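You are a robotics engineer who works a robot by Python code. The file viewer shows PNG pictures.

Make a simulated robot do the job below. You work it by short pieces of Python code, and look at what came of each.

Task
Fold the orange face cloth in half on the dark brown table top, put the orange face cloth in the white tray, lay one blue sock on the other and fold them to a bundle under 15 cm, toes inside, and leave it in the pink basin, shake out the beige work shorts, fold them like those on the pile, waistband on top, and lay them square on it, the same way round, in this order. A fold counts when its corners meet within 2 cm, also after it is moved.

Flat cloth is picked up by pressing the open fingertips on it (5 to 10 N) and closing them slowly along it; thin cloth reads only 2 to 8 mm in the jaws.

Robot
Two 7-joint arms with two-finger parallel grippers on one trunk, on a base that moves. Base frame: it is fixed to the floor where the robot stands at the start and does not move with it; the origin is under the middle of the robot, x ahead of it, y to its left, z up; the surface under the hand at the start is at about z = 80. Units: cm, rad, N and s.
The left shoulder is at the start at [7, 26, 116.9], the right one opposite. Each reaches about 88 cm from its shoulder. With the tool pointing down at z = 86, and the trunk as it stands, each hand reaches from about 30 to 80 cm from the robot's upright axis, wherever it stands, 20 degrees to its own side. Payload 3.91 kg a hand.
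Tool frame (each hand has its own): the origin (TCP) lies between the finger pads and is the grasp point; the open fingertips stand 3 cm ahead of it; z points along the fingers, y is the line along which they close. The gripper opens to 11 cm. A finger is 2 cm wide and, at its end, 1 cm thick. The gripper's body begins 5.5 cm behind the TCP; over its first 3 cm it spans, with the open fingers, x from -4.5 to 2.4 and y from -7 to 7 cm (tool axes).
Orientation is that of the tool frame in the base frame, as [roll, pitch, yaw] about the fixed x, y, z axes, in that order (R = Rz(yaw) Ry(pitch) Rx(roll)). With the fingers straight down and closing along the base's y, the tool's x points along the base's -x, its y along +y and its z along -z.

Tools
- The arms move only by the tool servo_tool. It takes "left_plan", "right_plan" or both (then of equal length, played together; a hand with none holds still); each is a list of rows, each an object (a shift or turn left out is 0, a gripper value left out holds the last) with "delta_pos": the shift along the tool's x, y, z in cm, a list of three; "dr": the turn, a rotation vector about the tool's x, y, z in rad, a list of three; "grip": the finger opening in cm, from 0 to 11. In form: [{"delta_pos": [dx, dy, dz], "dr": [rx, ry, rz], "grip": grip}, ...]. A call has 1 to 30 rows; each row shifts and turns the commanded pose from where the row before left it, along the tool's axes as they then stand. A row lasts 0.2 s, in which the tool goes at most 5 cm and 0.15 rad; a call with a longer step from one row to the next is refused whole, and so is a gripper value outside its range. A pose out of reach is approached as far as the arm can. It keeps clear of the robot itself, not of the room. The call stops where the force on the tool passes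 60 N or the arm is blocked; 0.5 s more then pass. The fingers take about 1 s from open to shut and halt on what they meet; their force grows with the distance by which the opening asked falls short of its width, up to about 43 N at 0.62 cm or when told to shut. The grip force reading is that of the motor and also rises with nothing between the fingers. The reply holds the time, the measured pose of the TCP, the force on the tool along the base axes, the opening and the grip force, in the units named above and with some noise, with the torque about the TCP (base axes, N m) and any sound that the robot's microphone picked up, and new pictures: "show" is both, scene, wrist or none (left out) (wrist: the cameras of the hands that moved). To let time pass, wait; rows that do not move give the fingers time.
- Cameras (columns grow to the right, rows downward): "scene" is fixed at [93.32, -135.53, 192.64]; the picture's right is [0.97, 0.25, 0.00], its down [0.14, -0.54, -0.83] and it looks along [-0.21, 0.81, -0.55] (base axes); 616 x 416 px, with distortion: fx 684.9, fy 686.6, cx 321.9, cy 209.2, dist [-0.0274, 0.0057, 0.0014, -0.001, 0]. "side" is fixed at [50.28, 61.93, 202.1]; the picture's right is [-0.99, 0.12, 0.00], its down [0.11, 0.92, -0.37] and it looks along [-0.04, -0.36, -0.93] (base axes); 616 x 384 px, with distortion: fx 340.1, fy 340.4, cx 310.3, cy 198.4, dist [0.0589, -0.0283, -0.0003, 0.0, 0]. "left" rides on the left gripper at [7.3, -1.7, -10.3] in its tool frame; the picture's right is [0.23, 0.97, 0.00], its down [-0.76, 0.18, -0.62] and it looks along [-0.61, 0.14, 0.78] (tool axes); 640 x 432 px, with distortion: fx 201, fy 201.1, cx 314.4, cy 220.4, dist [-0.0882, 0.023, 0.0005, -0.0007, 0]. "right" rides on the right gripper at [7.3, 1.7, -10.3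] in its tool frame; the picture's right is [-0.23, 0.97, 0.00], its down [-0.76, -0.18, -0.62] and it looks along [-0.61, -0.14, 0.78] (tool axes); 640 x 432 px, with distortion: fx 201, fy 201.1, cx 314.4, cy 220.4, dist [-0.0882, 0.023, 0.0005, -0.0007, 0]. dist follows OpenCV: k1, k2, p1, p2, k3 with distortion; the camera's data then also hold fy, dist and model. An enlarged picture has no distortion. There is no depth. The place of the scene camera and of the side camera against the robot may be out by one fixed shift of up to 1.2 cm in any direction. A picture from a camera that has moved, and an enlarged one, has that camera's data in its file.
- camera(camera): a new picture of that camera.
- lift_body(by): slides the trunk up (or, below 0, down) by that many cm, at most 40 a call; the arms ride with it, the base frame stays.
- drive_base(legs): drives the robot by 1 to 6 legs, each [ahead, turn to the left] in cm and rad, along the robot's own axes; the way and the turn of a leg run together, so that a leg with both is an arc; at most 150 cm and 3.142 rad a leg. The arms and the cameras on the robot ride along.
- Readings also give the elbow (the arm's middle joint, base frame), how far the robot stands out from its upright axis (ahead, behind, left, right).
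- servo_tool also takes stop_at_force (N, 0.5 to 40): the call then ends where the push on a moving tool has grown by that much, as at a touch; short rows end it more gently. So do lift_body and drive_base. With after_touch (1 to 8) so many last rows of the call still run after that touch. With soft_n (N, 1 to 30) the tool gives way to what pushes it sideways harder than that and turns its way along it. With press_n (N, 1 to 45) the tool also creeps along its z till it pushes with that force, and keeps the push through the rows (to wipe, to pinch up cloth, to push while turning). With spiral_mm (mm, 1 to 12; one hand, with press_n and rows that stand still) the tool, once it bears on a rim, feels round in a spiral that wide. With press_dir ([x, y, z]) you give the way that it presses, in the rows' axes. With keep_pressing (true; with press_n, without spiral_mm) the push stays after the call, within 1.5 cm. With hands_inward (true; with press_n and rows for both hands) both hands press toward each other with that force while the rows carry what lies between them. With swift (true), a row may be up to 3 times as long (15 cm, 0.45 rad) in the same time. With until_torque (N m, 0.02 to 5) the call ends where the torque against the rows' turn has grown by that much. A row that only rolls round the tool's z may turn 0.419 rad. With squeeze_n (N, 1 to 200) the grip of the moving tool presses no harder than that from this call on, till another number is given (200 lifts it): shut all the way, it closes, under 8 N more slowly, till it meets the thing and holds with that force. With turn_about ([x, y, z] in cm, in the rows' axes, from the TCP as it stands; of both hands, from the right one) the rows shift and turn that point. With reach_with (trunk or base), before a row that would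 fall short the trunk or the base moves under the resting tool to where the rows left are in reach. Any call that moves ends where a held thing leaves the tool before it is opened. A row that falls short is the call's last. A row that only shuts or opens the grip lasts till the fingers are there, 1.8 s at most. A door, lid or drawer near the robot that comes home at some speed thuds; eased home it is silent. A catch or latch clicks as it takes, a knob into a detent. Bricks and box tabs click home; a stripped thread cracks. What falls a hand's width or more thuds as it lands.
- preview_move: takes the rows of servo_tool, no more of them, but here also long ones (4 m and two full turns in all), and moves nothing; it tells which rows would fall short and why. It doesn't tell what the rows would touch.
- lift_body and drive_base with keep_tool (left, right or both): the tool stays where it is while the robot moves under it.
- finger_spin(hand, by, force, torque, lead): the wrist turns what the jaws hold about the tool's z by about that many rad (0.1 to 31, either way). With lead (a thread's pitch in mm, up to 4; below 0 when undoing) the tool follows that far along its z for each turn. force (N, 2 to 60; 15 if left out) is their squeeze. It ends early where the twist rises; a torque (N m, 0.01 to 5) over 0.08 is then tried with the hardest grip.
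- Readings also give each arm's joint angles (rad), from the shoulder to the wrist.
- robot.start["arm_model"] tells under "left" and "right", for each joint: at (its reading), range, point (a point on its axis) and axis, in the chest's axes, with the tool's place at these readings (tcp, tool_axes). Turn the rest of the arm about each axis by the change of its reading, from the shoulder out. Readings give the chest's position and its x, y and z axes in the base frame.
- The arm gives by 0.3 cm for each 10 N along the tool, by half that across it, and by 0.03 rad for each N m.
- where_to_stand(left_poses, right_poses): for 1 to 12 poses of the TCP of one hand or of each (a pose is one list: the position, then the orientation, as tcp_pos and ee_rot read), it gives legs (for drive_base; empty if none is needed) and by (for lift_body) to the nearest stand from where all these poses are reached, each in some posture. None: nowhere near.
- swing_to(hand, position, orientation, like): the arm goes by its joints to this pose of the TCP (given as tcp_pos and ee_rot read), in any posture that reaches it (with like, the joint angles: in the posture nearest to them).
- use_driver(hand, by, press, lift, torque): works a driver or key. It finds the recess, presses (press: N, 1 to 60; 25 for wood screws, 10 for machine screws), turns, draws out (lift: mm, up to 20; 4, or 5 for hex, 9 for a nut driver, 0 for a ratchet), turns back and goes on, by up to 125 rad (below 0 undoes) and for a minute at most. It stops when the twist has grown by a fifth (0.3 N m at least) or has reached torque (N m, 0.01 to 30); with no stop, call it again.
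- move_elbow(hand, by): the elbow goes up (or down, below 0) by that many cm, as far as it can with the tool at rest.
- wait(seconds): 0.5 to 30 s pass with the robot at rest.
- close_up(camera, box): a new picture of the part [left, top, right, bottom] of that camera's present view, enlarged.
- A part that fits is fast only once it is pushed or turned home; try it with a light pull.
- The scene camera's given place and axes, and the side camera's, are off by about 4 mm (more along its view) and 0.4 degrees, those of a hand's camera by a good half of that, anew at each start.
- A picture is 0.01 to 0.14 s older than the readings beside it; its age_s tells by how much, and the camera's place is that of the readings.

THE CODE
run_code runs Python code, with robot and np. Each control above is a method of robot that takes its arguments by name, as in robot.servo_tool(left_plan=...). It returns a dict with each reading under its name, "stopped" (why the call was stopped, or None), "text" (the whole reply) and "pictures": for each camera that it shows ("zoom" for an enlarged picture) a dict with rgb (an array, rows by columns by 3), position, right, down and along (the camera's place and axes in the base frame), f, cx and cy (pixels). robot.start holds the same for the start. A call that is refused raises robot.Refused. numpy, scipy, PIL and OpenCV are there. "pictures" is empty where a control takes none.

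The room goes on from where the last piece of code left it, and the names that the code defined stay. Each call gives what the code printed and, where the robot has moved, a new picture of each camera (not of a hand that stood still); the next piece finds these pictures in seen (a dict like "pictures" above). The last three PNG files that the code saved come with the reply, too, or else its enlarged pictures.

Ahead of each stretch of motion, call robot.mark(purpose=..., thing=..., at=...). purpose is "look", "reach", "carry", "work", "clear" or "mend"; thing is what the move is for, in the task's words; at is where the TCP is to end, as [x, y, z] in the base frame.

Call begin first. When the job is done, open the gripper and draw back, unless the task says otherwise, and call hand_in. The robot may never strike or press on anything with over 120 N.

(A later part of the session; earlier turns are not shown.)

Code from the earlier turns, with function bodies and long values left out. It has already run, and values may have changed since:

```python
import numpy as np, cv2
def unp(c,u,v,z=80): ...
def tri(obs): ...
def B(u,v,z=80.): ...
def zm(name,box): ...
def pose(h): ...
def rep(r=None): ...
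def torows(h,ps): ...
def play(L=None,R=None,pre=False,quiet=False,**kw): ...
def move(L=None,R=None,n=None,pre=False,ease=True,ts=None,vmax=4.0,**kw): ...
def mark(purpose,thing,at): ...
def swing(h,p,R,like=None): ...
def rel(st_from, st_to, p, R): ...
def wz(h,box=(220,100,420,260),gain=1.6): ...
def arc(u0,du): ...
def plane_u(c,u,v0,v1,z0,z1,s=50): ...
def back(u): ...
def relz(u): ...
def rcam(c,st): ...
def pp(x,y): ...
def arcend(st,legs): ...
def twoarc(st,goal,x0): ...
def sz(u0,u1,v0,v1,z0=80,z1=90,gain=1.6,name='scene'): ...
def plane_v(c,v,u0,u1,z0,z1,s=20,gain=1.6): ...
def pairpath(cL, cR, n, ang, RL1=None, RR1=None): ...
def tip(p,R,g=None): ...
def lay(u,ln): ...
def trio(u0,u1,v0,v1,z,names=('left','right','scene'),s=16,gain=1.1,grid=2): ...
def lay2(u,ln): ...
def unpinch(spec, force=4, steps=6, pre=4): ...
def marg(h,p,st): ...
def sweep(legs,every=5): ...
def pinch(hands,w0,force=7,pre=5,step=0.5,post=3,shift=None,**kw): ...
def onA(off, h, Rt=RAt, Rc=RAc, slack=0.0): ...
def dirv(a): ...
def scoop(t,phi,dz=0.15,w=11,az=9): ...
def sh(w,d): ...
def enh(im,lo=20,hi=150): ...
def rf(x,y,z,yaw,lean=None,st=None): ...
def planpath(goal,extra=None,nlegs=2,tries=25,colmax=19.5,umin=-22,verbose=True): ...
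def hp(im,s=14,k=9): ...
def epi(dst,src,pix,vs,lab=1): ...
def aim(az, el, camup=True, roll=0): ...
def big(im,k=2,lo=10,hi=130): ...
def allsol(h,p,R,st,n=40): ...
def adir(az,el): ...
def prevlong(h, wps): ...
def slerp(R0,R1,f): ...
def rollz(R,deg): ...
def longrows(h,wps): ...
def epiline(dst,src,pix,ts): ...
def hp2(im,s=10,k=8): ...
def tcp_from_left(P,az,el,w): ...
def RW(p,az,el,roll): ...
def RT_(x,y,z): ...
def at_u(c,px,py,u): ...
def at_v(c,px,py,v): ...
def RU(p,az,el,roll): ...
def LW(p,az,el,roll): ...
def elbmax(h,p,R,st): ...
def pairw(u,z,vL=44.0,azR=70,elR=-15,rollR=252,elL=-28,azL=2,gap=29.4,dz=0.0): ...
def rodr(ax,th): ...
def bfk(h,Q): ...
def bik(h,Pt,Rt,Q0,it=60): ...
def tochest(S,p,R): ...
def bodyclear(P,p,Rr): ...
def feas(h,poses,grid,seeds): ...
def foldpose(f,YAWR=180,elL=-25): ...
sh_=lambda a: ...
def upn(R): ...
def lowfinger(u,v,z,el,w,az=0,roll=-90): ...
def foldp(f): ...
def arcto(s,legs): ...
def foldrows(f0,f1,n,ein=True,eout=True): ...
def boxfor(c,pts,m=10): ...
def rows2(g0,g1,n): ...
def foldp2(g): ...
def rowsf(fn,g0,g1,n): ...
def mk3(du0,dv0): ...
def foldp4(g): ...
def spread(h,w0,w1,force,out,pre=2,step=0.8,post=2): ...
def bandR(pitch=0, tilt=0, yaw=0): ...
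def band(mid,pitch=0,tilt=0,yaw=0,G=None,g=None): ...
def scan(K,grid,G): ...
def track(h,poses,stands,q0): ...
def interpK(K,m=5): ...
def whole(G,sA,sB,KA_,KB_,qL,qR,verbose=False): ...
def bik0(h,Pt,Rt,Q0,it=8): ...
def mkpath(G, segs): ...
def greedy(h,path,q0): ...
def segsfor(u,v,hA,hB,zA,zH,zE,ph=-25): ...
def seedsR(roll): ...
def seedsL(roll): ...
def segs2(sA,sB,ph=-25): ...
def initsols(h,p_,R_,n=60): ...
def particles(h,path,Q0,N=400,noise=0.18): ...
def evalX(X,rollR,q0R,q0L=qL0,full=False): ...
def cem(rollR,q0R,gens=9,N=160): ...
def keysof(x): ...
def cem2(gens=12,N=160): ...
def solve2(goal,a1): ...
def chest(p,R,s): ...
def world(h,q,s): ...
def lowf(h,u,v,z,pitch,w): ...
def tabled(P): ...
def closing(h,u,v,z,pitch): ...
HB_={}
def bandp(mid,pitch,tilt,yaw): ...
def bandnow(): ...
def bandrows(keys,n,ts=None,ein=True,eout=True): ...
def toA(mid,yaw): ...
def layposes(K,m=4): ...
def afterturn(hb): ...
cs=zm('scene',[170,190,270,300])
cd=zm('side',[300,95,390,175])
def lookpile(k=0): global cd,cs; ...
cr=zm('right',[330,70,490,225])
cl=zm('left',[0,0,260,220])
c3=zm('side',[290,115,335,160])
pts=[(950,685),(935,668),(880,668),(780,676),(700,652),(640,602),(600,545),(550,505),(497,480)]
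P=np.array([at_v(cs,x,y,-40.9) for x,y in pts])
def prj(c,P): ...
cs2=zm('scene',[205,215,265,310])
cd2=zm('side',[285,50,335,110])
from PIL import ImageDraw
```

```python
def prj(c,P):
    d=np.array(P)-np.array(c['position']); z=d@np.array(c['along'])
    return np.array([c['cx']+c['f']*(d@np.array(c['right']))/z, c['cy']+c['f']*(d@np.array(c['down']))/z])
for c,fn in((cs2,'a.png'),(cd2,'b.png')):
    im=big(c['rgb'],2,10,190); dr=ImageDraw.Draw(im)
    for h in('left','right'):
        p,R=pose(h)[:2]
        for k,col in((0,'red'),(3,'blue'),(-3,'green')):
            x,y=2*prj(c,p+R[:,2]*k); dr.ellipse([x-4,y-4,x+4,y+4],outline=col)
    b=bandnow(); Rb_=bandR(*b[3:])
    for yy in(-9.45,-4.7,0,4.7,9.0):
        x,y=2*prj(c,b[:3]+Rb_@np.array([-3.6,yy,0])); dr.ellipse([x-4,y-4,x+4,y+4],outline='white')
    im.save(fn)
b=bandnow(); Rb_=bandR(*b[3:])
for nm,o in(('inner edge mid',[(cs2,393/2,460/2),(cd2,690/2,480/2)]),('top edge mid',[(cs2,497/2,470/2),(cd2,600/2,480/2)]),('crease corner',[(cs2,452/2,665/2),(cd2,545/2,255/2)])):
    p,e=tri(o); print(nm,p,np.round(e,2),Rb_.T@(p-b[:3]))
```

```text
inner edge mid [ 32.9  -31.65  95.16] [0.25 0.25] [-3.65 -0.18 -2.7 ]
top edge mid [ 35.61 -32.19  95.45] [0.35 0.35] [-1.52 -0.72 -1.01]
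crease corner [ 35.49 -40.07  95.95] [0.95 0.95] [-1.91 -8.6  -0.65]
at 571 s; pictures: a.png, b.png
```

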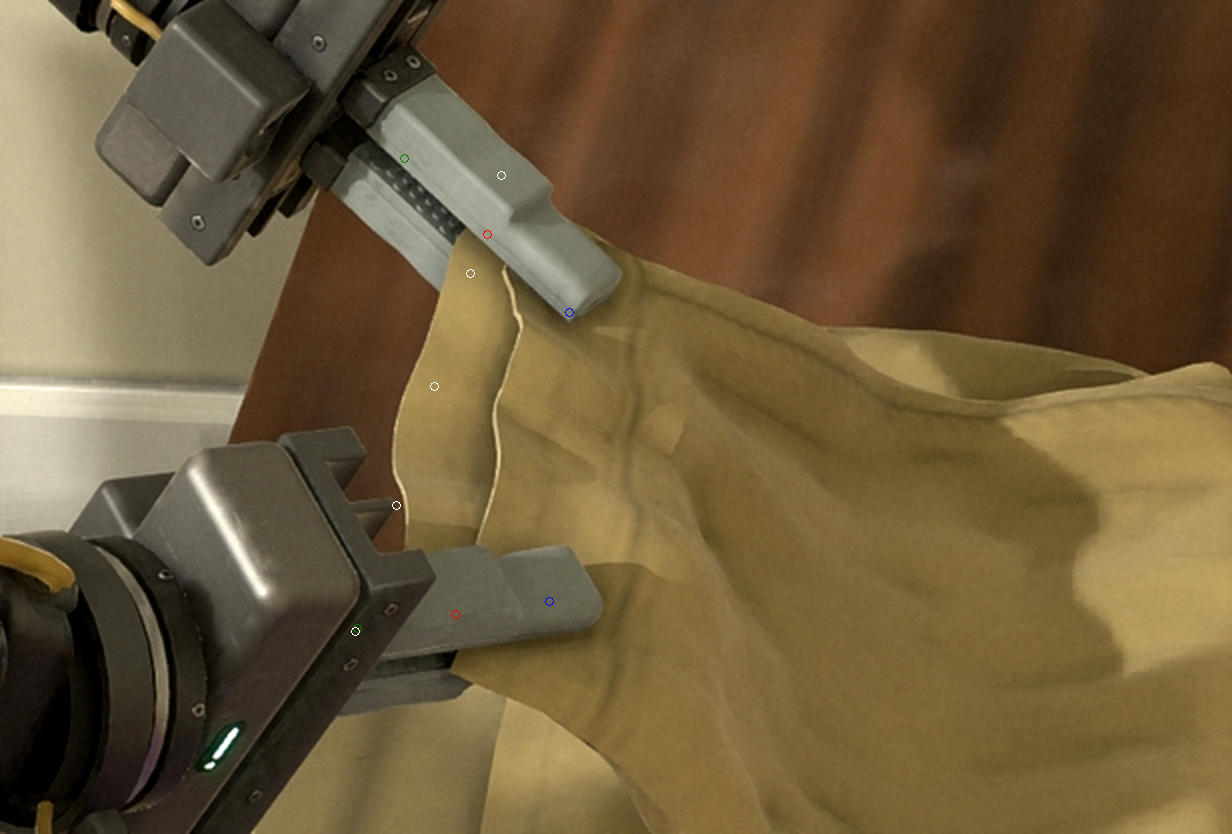

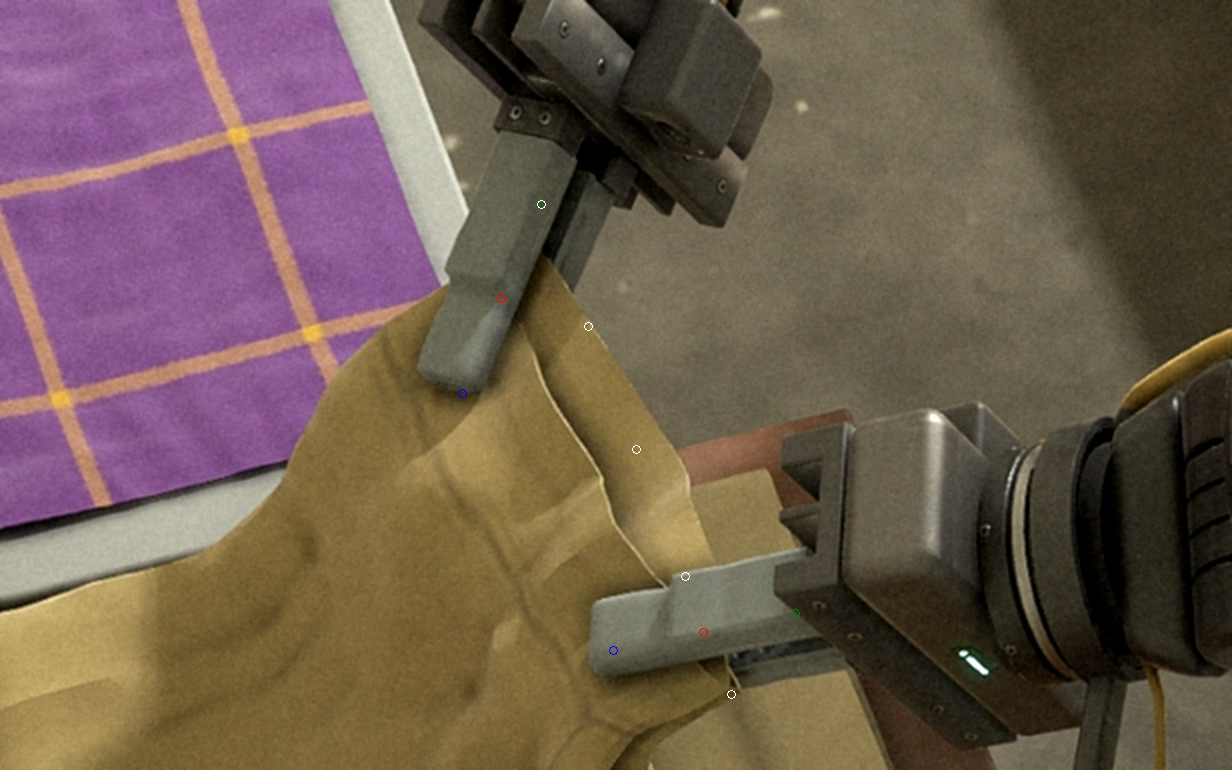

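```python
keys=[((33.2,-31.6,90.3),-30.5,0,-1.5),((29.6,-31.8,85.5),-29,0,-3)]
PP=bandp(*keys[-1])
for h,(p,R,_) in zip(('left','right'),PP):
    n=upn(R)
    print(h,np.round([p+R@np.array([x,0,3.])-n*1.3 for x in(-1,1)],2).tolist(),np.round([p+R@np.array([x,0,z])-n*7 for x in(-4.5,2.4) for z in(-5.5,-8.5)],1).tolist())
Lr,Rr=bandrows(keys,13)
r=play(Lr,Rr,pre=True)
if 'every row' in r['text']:
    mark('work','beige work shorts',Lr[-1][0]); play(Lr,Rr); lookpile()
print(bandnow())
```

```text
left [[28.13, -27.29, 84.82], [28.94, -25.51, 84.41]] [[17.4, -26.4, 84.3], [15.0, -25.0, 85.7], [20.2, -20.3, 82.9], [17.9, -18.9, 84.3]]
right [[28.87, -36.37, 84.37], [29.98, -37.9, 83.7]] [[18.4, -39.1, 83.6], [16.4, -41.0, 84.7], [22.3, -44.3, 81.3], [20.2, -46.3, 82.4]]
every row is in reach
{'left_plan': (np.float64(1.27), np.float64(0.008), 13), 'right_plan': (np.float64(1.3), np.float64(0.008), 13)}
left joints allow a turn about the tool's z of: [4.363, -3.316] | right joints allow a turn about the tool's z of: [3.142, -2.967]
L [ 26.89 -25.12  87.1 ] z [ 0.78 -0.46 -0.44] yaw -92 open 0.62 gf 12.6 F [-0.27 -0.36  0.9 ] q [ 1.37 -0.29 -2.05  1.47 -0.46 -1.17  1.04] el [ 18.11   8.72 111.6 ]
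R [ 28.11 -39.19  86.21] z [ 0.67  0.65 -0.36] yaw 87 open 0.61 gf 16.9 F [ 1.74 -1.04  0.4 ] q [ 1.03  1.2  -1.76  1.73  0.2   0.24 -0.05] el [ -7.17 -62.75 111.1 ]
stand -23.9 -1.3 -3.8 z 120.0 t 574.0
[ 29.66 -31.88  85.5  -28.58   0.38  -3.04]
at 574 s; pictures: scene, right, left, side, a.png, b.png
```

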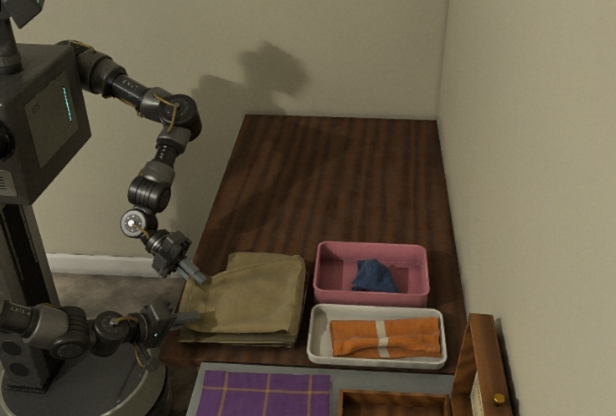

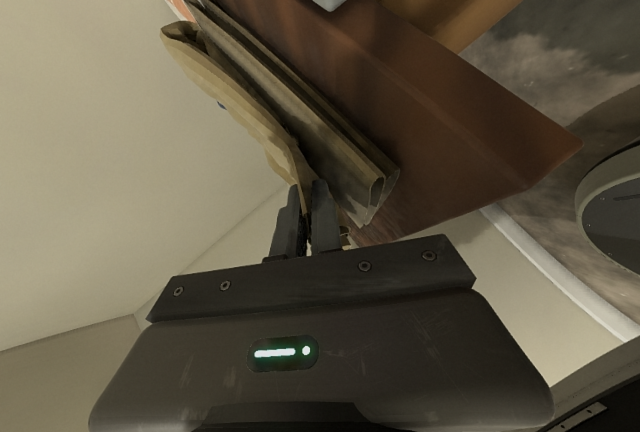

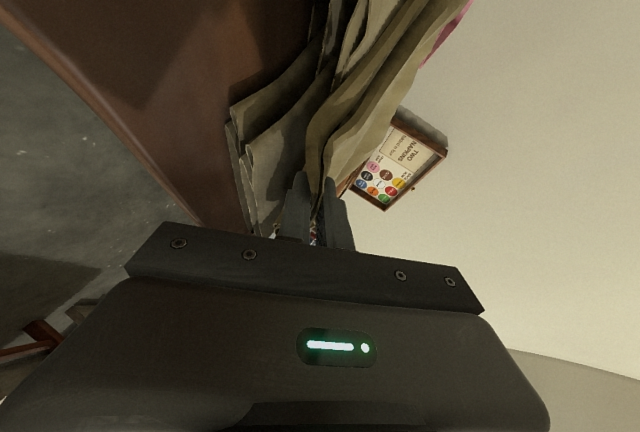

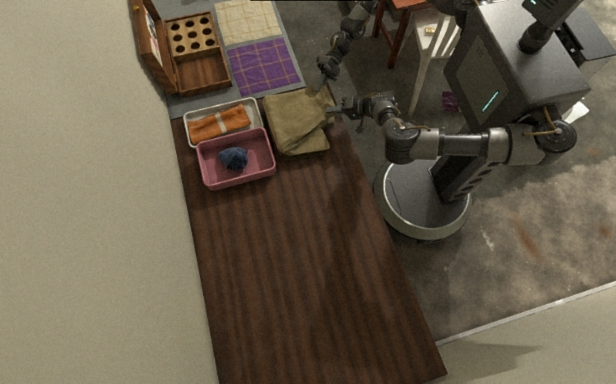

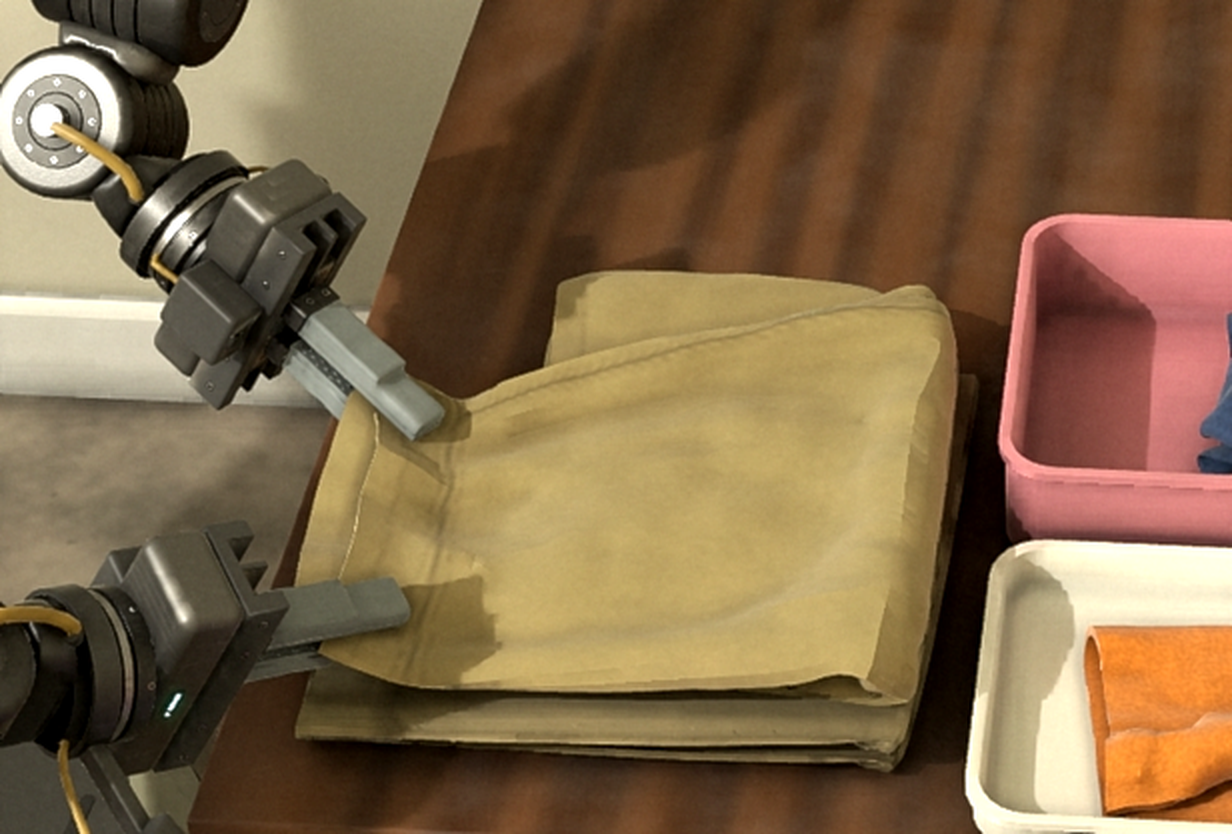

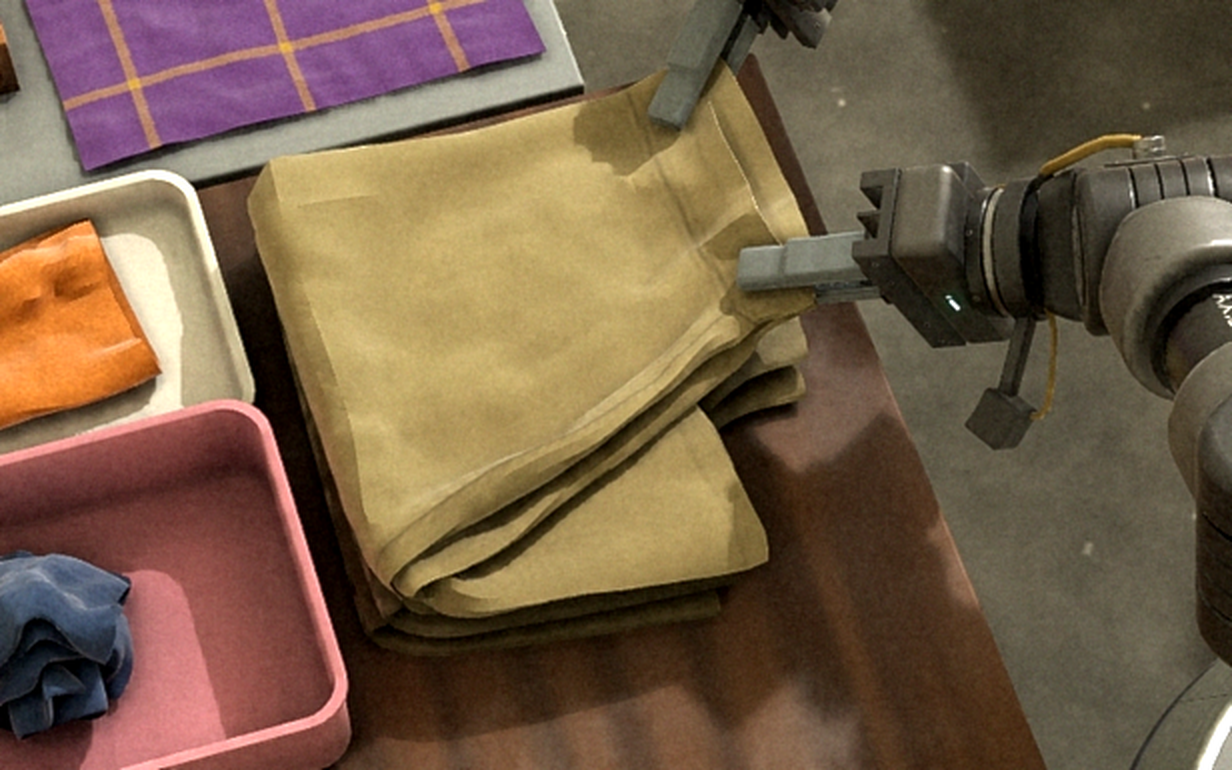

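```python
print('fold crease', tri([(cs,918/2,688/2),(cd,250/2,195/2)]))
print('fold side', tri([(cs,940/2,298/2),(cd,392/2,585/2)]))
cr=zm('right',[150,0,420,250]); big(cr['rgb'],2,10,170).save('a.png')
cl=zm('left',[200,0,480,250]); big(cl['rgb'],2,10,170).save('b.png')
print(cr['position'],cl['position'])
```

```text
fold crease (array([ 53.27, -40.02,  84.73]), [np.float64(0.35759116783074935), np.float64(0.3575911678307606)])
fold side (array([ 52.07, -14.42,  85.48]), [np.float64(0.055203109773571235), np.float64(0.05520310977357341)])
[ 24.44 -51.32  85.91] [ 21.1  -13.94  88.56]
at 574 s; pictures: a.png, b.png
```

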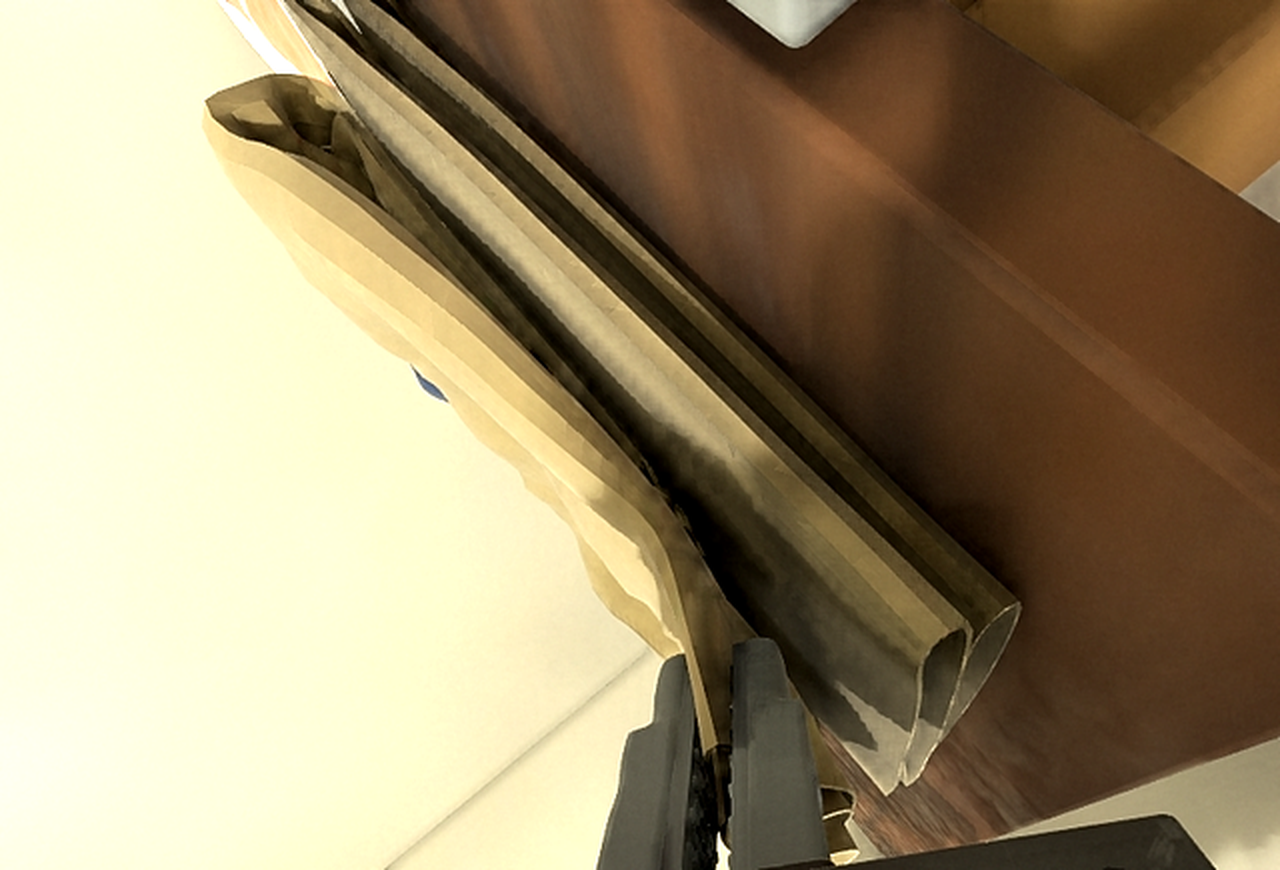

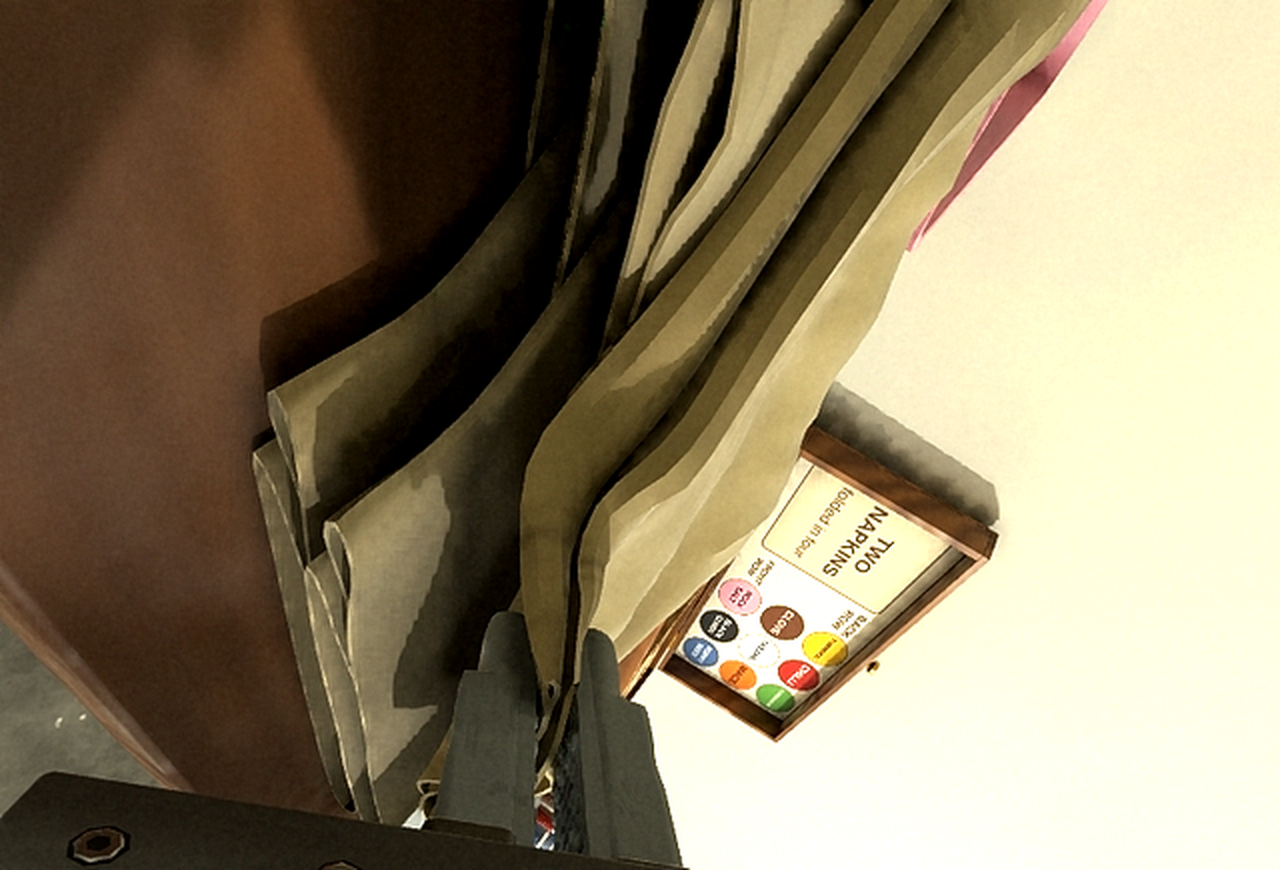

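```python
c1=zm('right',[335,160,415,235]); big(c1['rgb'],2,10,130).save('a.png')
c2=zm('left',[212,95,292,245]); big(c2['rgb'],2,10,130).save('b.png')
c3=zm('left',[280,0,420,70]); big(c3['rgb'],2,5,130).save('c.png')
```

```text
at 574 s; pictures: a.png, b.png, c.png
```

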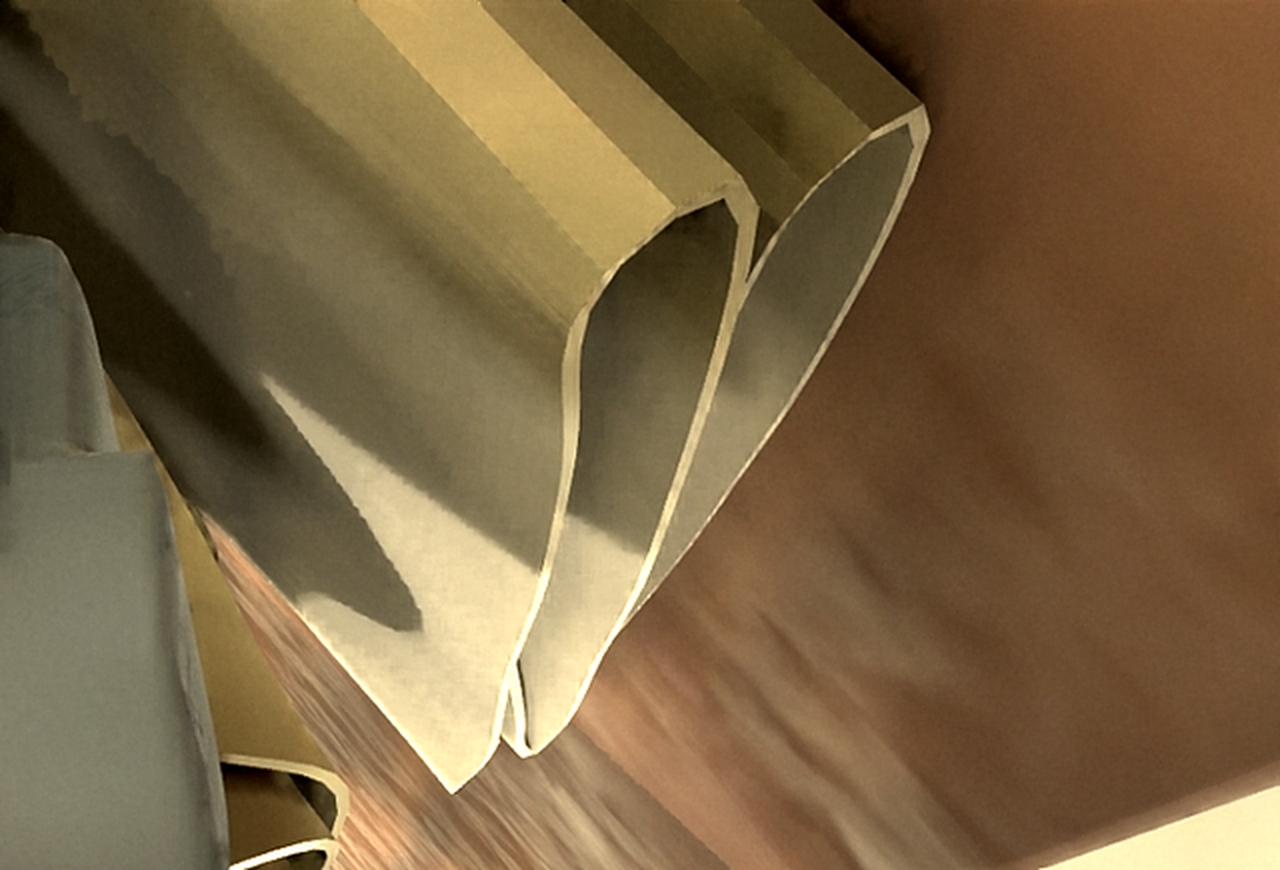

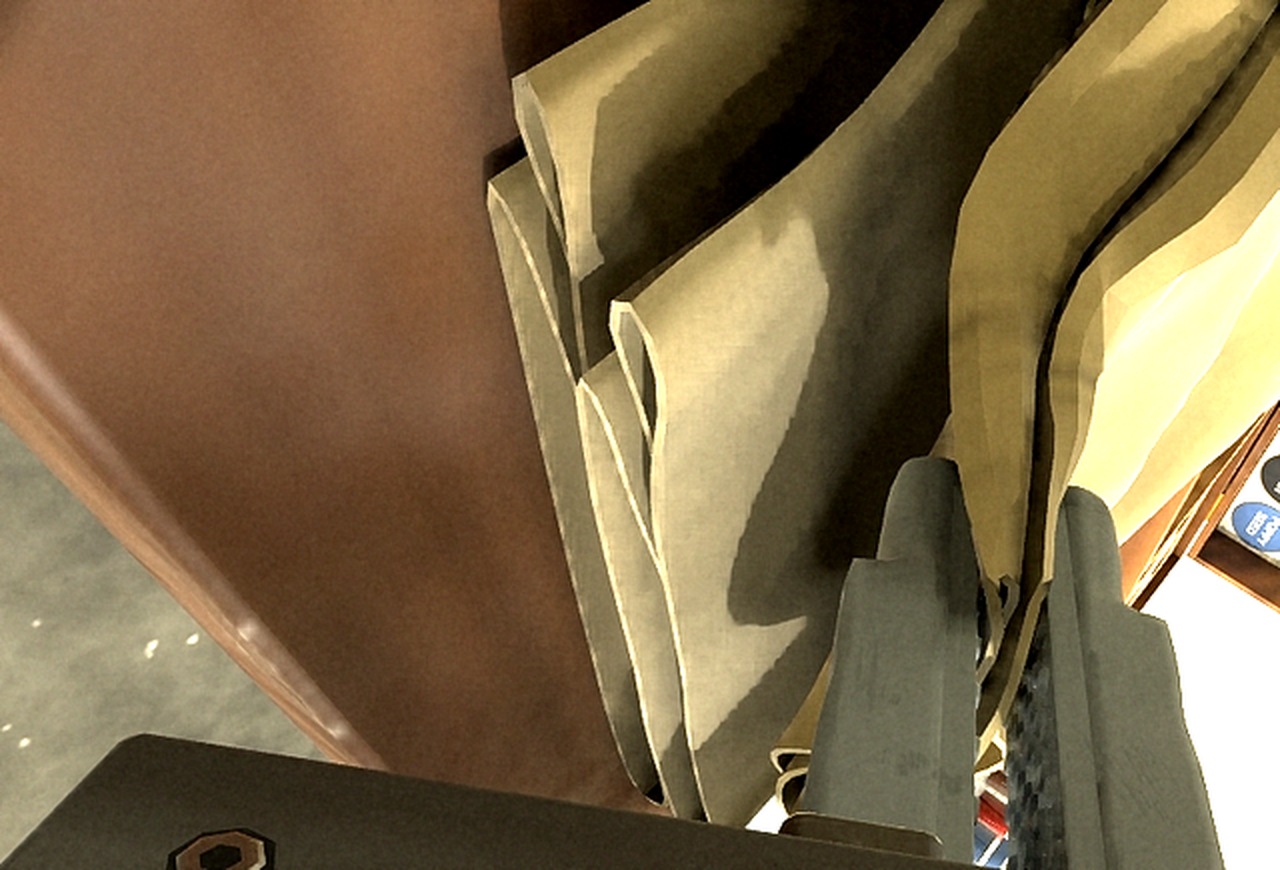

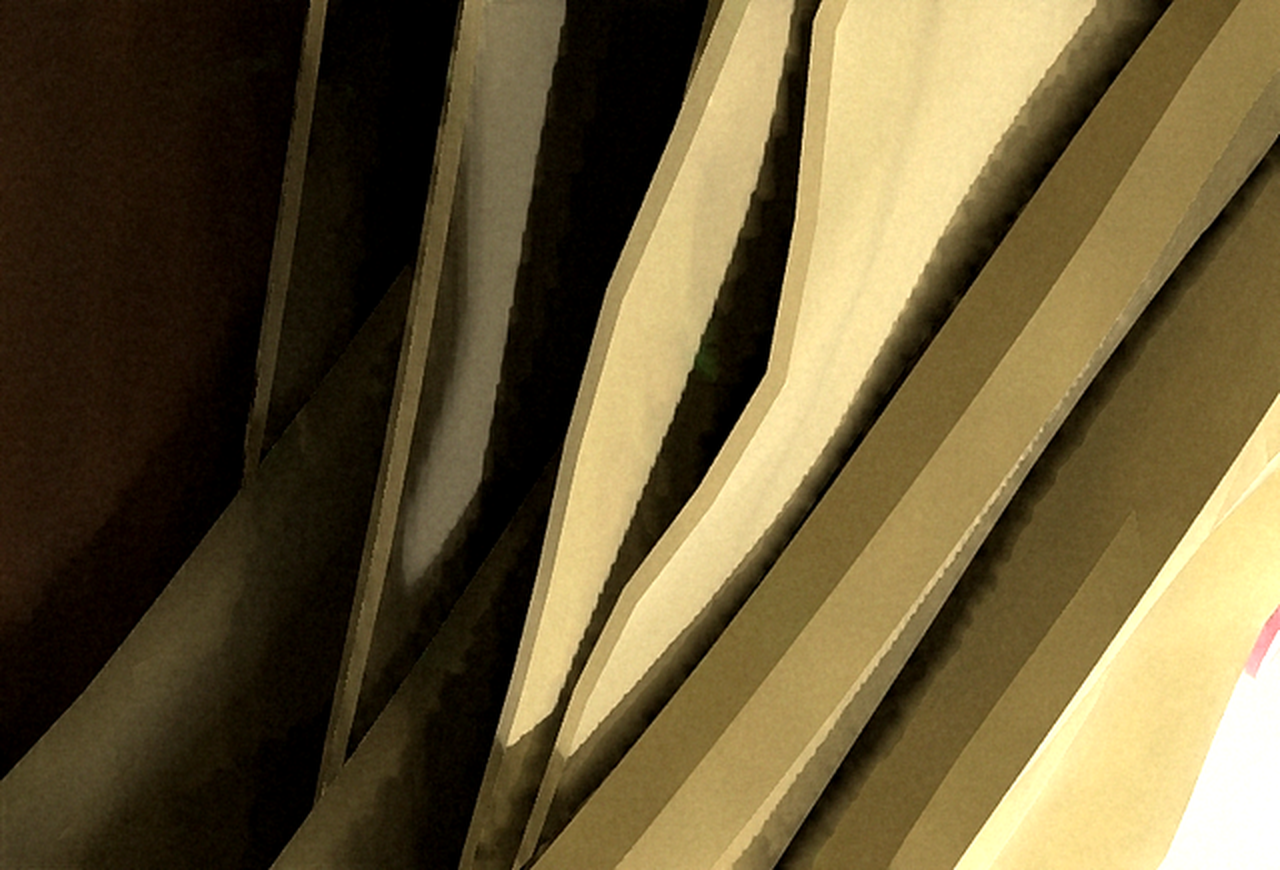

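```python
from scipy.spatial.transform import Rotation as Rot
pl,Rl=pose('left')[:2]; pr,Rr_=pose('right')[:2]
def hz(R): d=R[:,2].copy(); d[2]=0; return d/np.linalg.norm(d)
Rz_=lambda a: Rot.from_euler('z',a,degrees=True).as_matrix()
pr1=pr+0.5*upn(Rr_)
Lr=[(pl,Rl,1.7),(pl,Rl,2.8)]; Rr=[(pr+0.25*upn(Rr_),Rr_,1.7),(pr1,Rr_,2.8)]
ss=[0.3,0.8,1.5,2.3,3.2,4.2,5.2,6.1,6.9,7.5,7.9,8.1]; ya=[0,0,0,0,0,2,6,11,16,21,24,26]
for s,a in zip(ss,ya):
    Lr.append((pl-hz(Rl)*s+np.array([0,a/26*2.0,-a/26*0.5]),Rz_(a)@Rl,2.8)); Rr.append((pr1-hz(Rr_)*s,Rr_,2.8))
r=play(Lr,Rr,pre=True)
if 'every row' in r['text']:
    mark('clear','beige work shorts',Lr[-1][0]); play(Lr,Rr); lookpile()
```

```text
every row is in reach
{'left_plan': (np.float64(1.19), np.float64(0.087), 14), 'right_plan': (np.float64(1.0), np.float64(0.0), 14)}
left joints allow a turn about the tool's z of: [0.524, -2.967] | right joints allow a turn about the tool's z of: [3.142, -2.967]
L [ 19.99 -19.03  86.61] z [ 0.89 -0.07 -0.44] yaw -67 open 2.83 gf 0.2 F [-0.05 -0.8   1.2 ] q [ 0.92 -0.23 -1.65  1.59 -0.63 -1.88  0.9 ] el [12.18 10.74 97.9 ]
R [ 22.49 -44.77  86.66] z [ 0.67  0.65 -0.36] yaw 87 open 2.81 gf 0.1 F [ 1.05 -0.91  0.5 ] q [ 0.97  1.37 -1.77  1.76  0.24  0.38 -0.08] el [-12.69 -64.57 113.4 ]
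stand -23.9 -1.3 -3.8 z 120.0 t 578.0
at 578 s; pictures: scene, right, left, side, a.png, b.png
```

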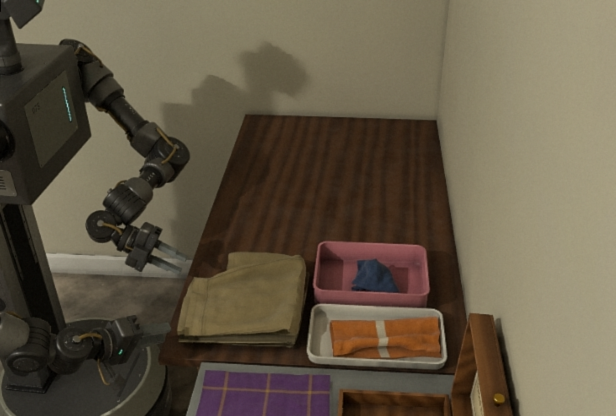

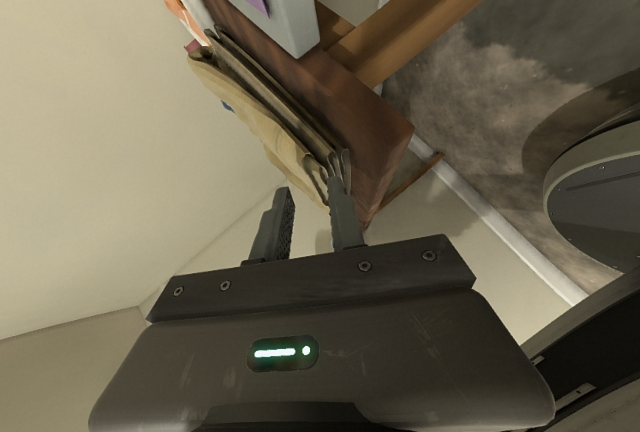

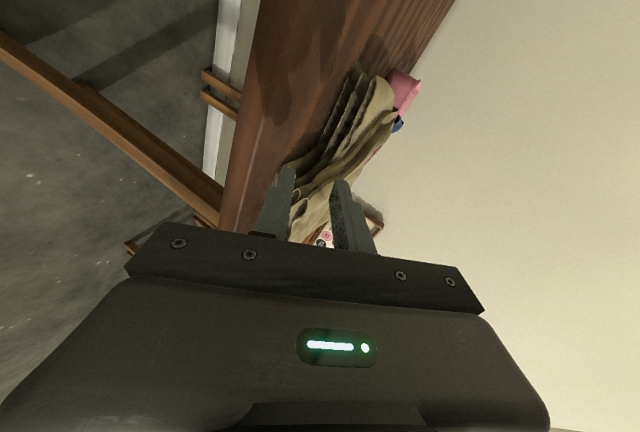

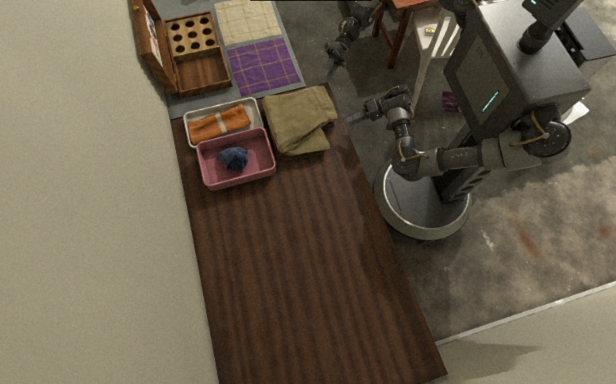

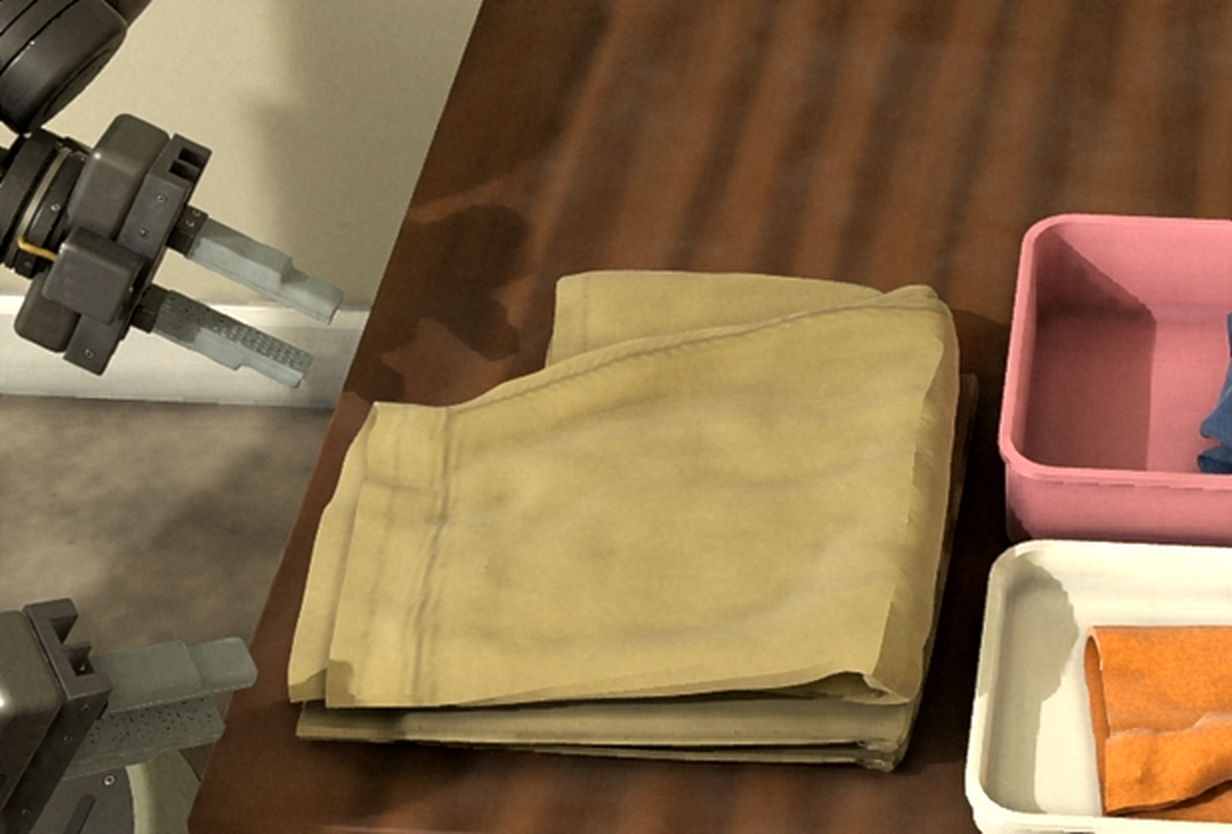

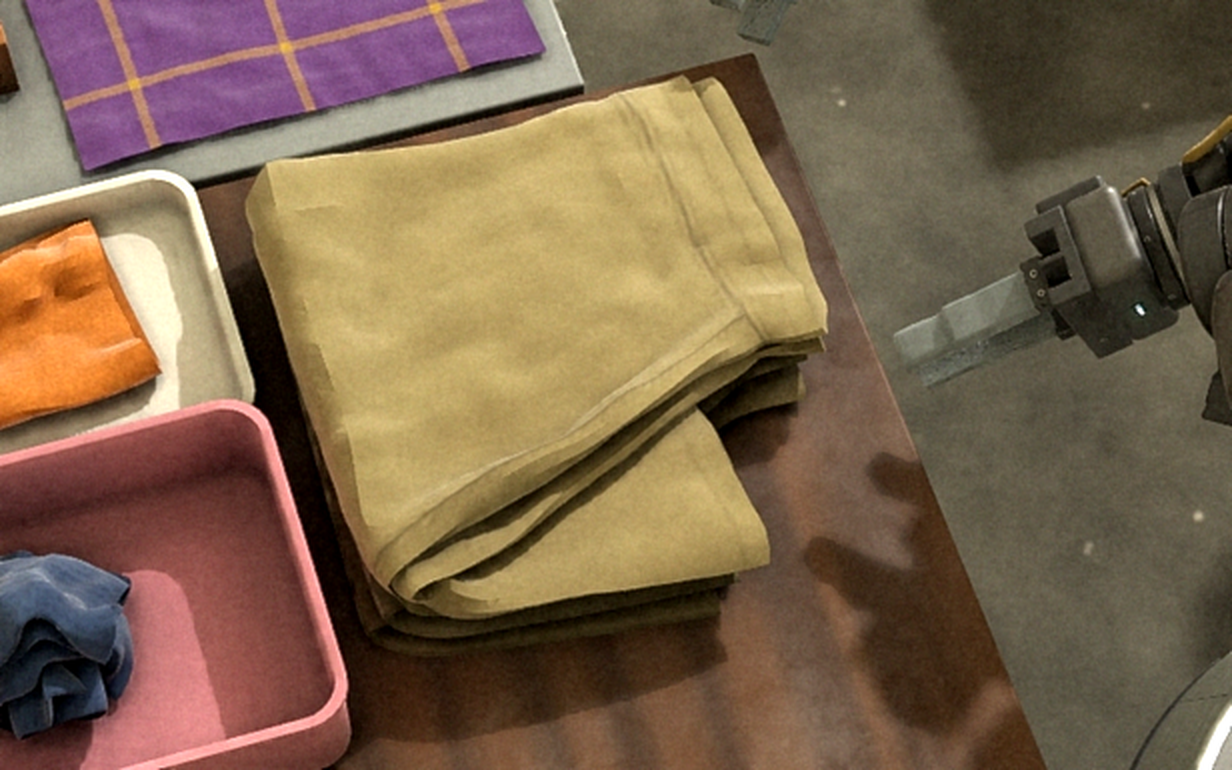

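```python
c1=zm('left',[325,60,415,135]); im=big(c1['rgb'],2,3,110); im.save('a.png')
c2=zm('left',[275,150,345,225]); big(c2['rgb'],2,5,130).save('b.png')
c3=zm('side',[290,125,330,162]); big(c3['rgb'],2,5,110).save('c.png')
print(c1['position'])
```

```text
[  9.84 -11.56  88.19]
at 578 s; pictures: a.png, b.png, c.png
```

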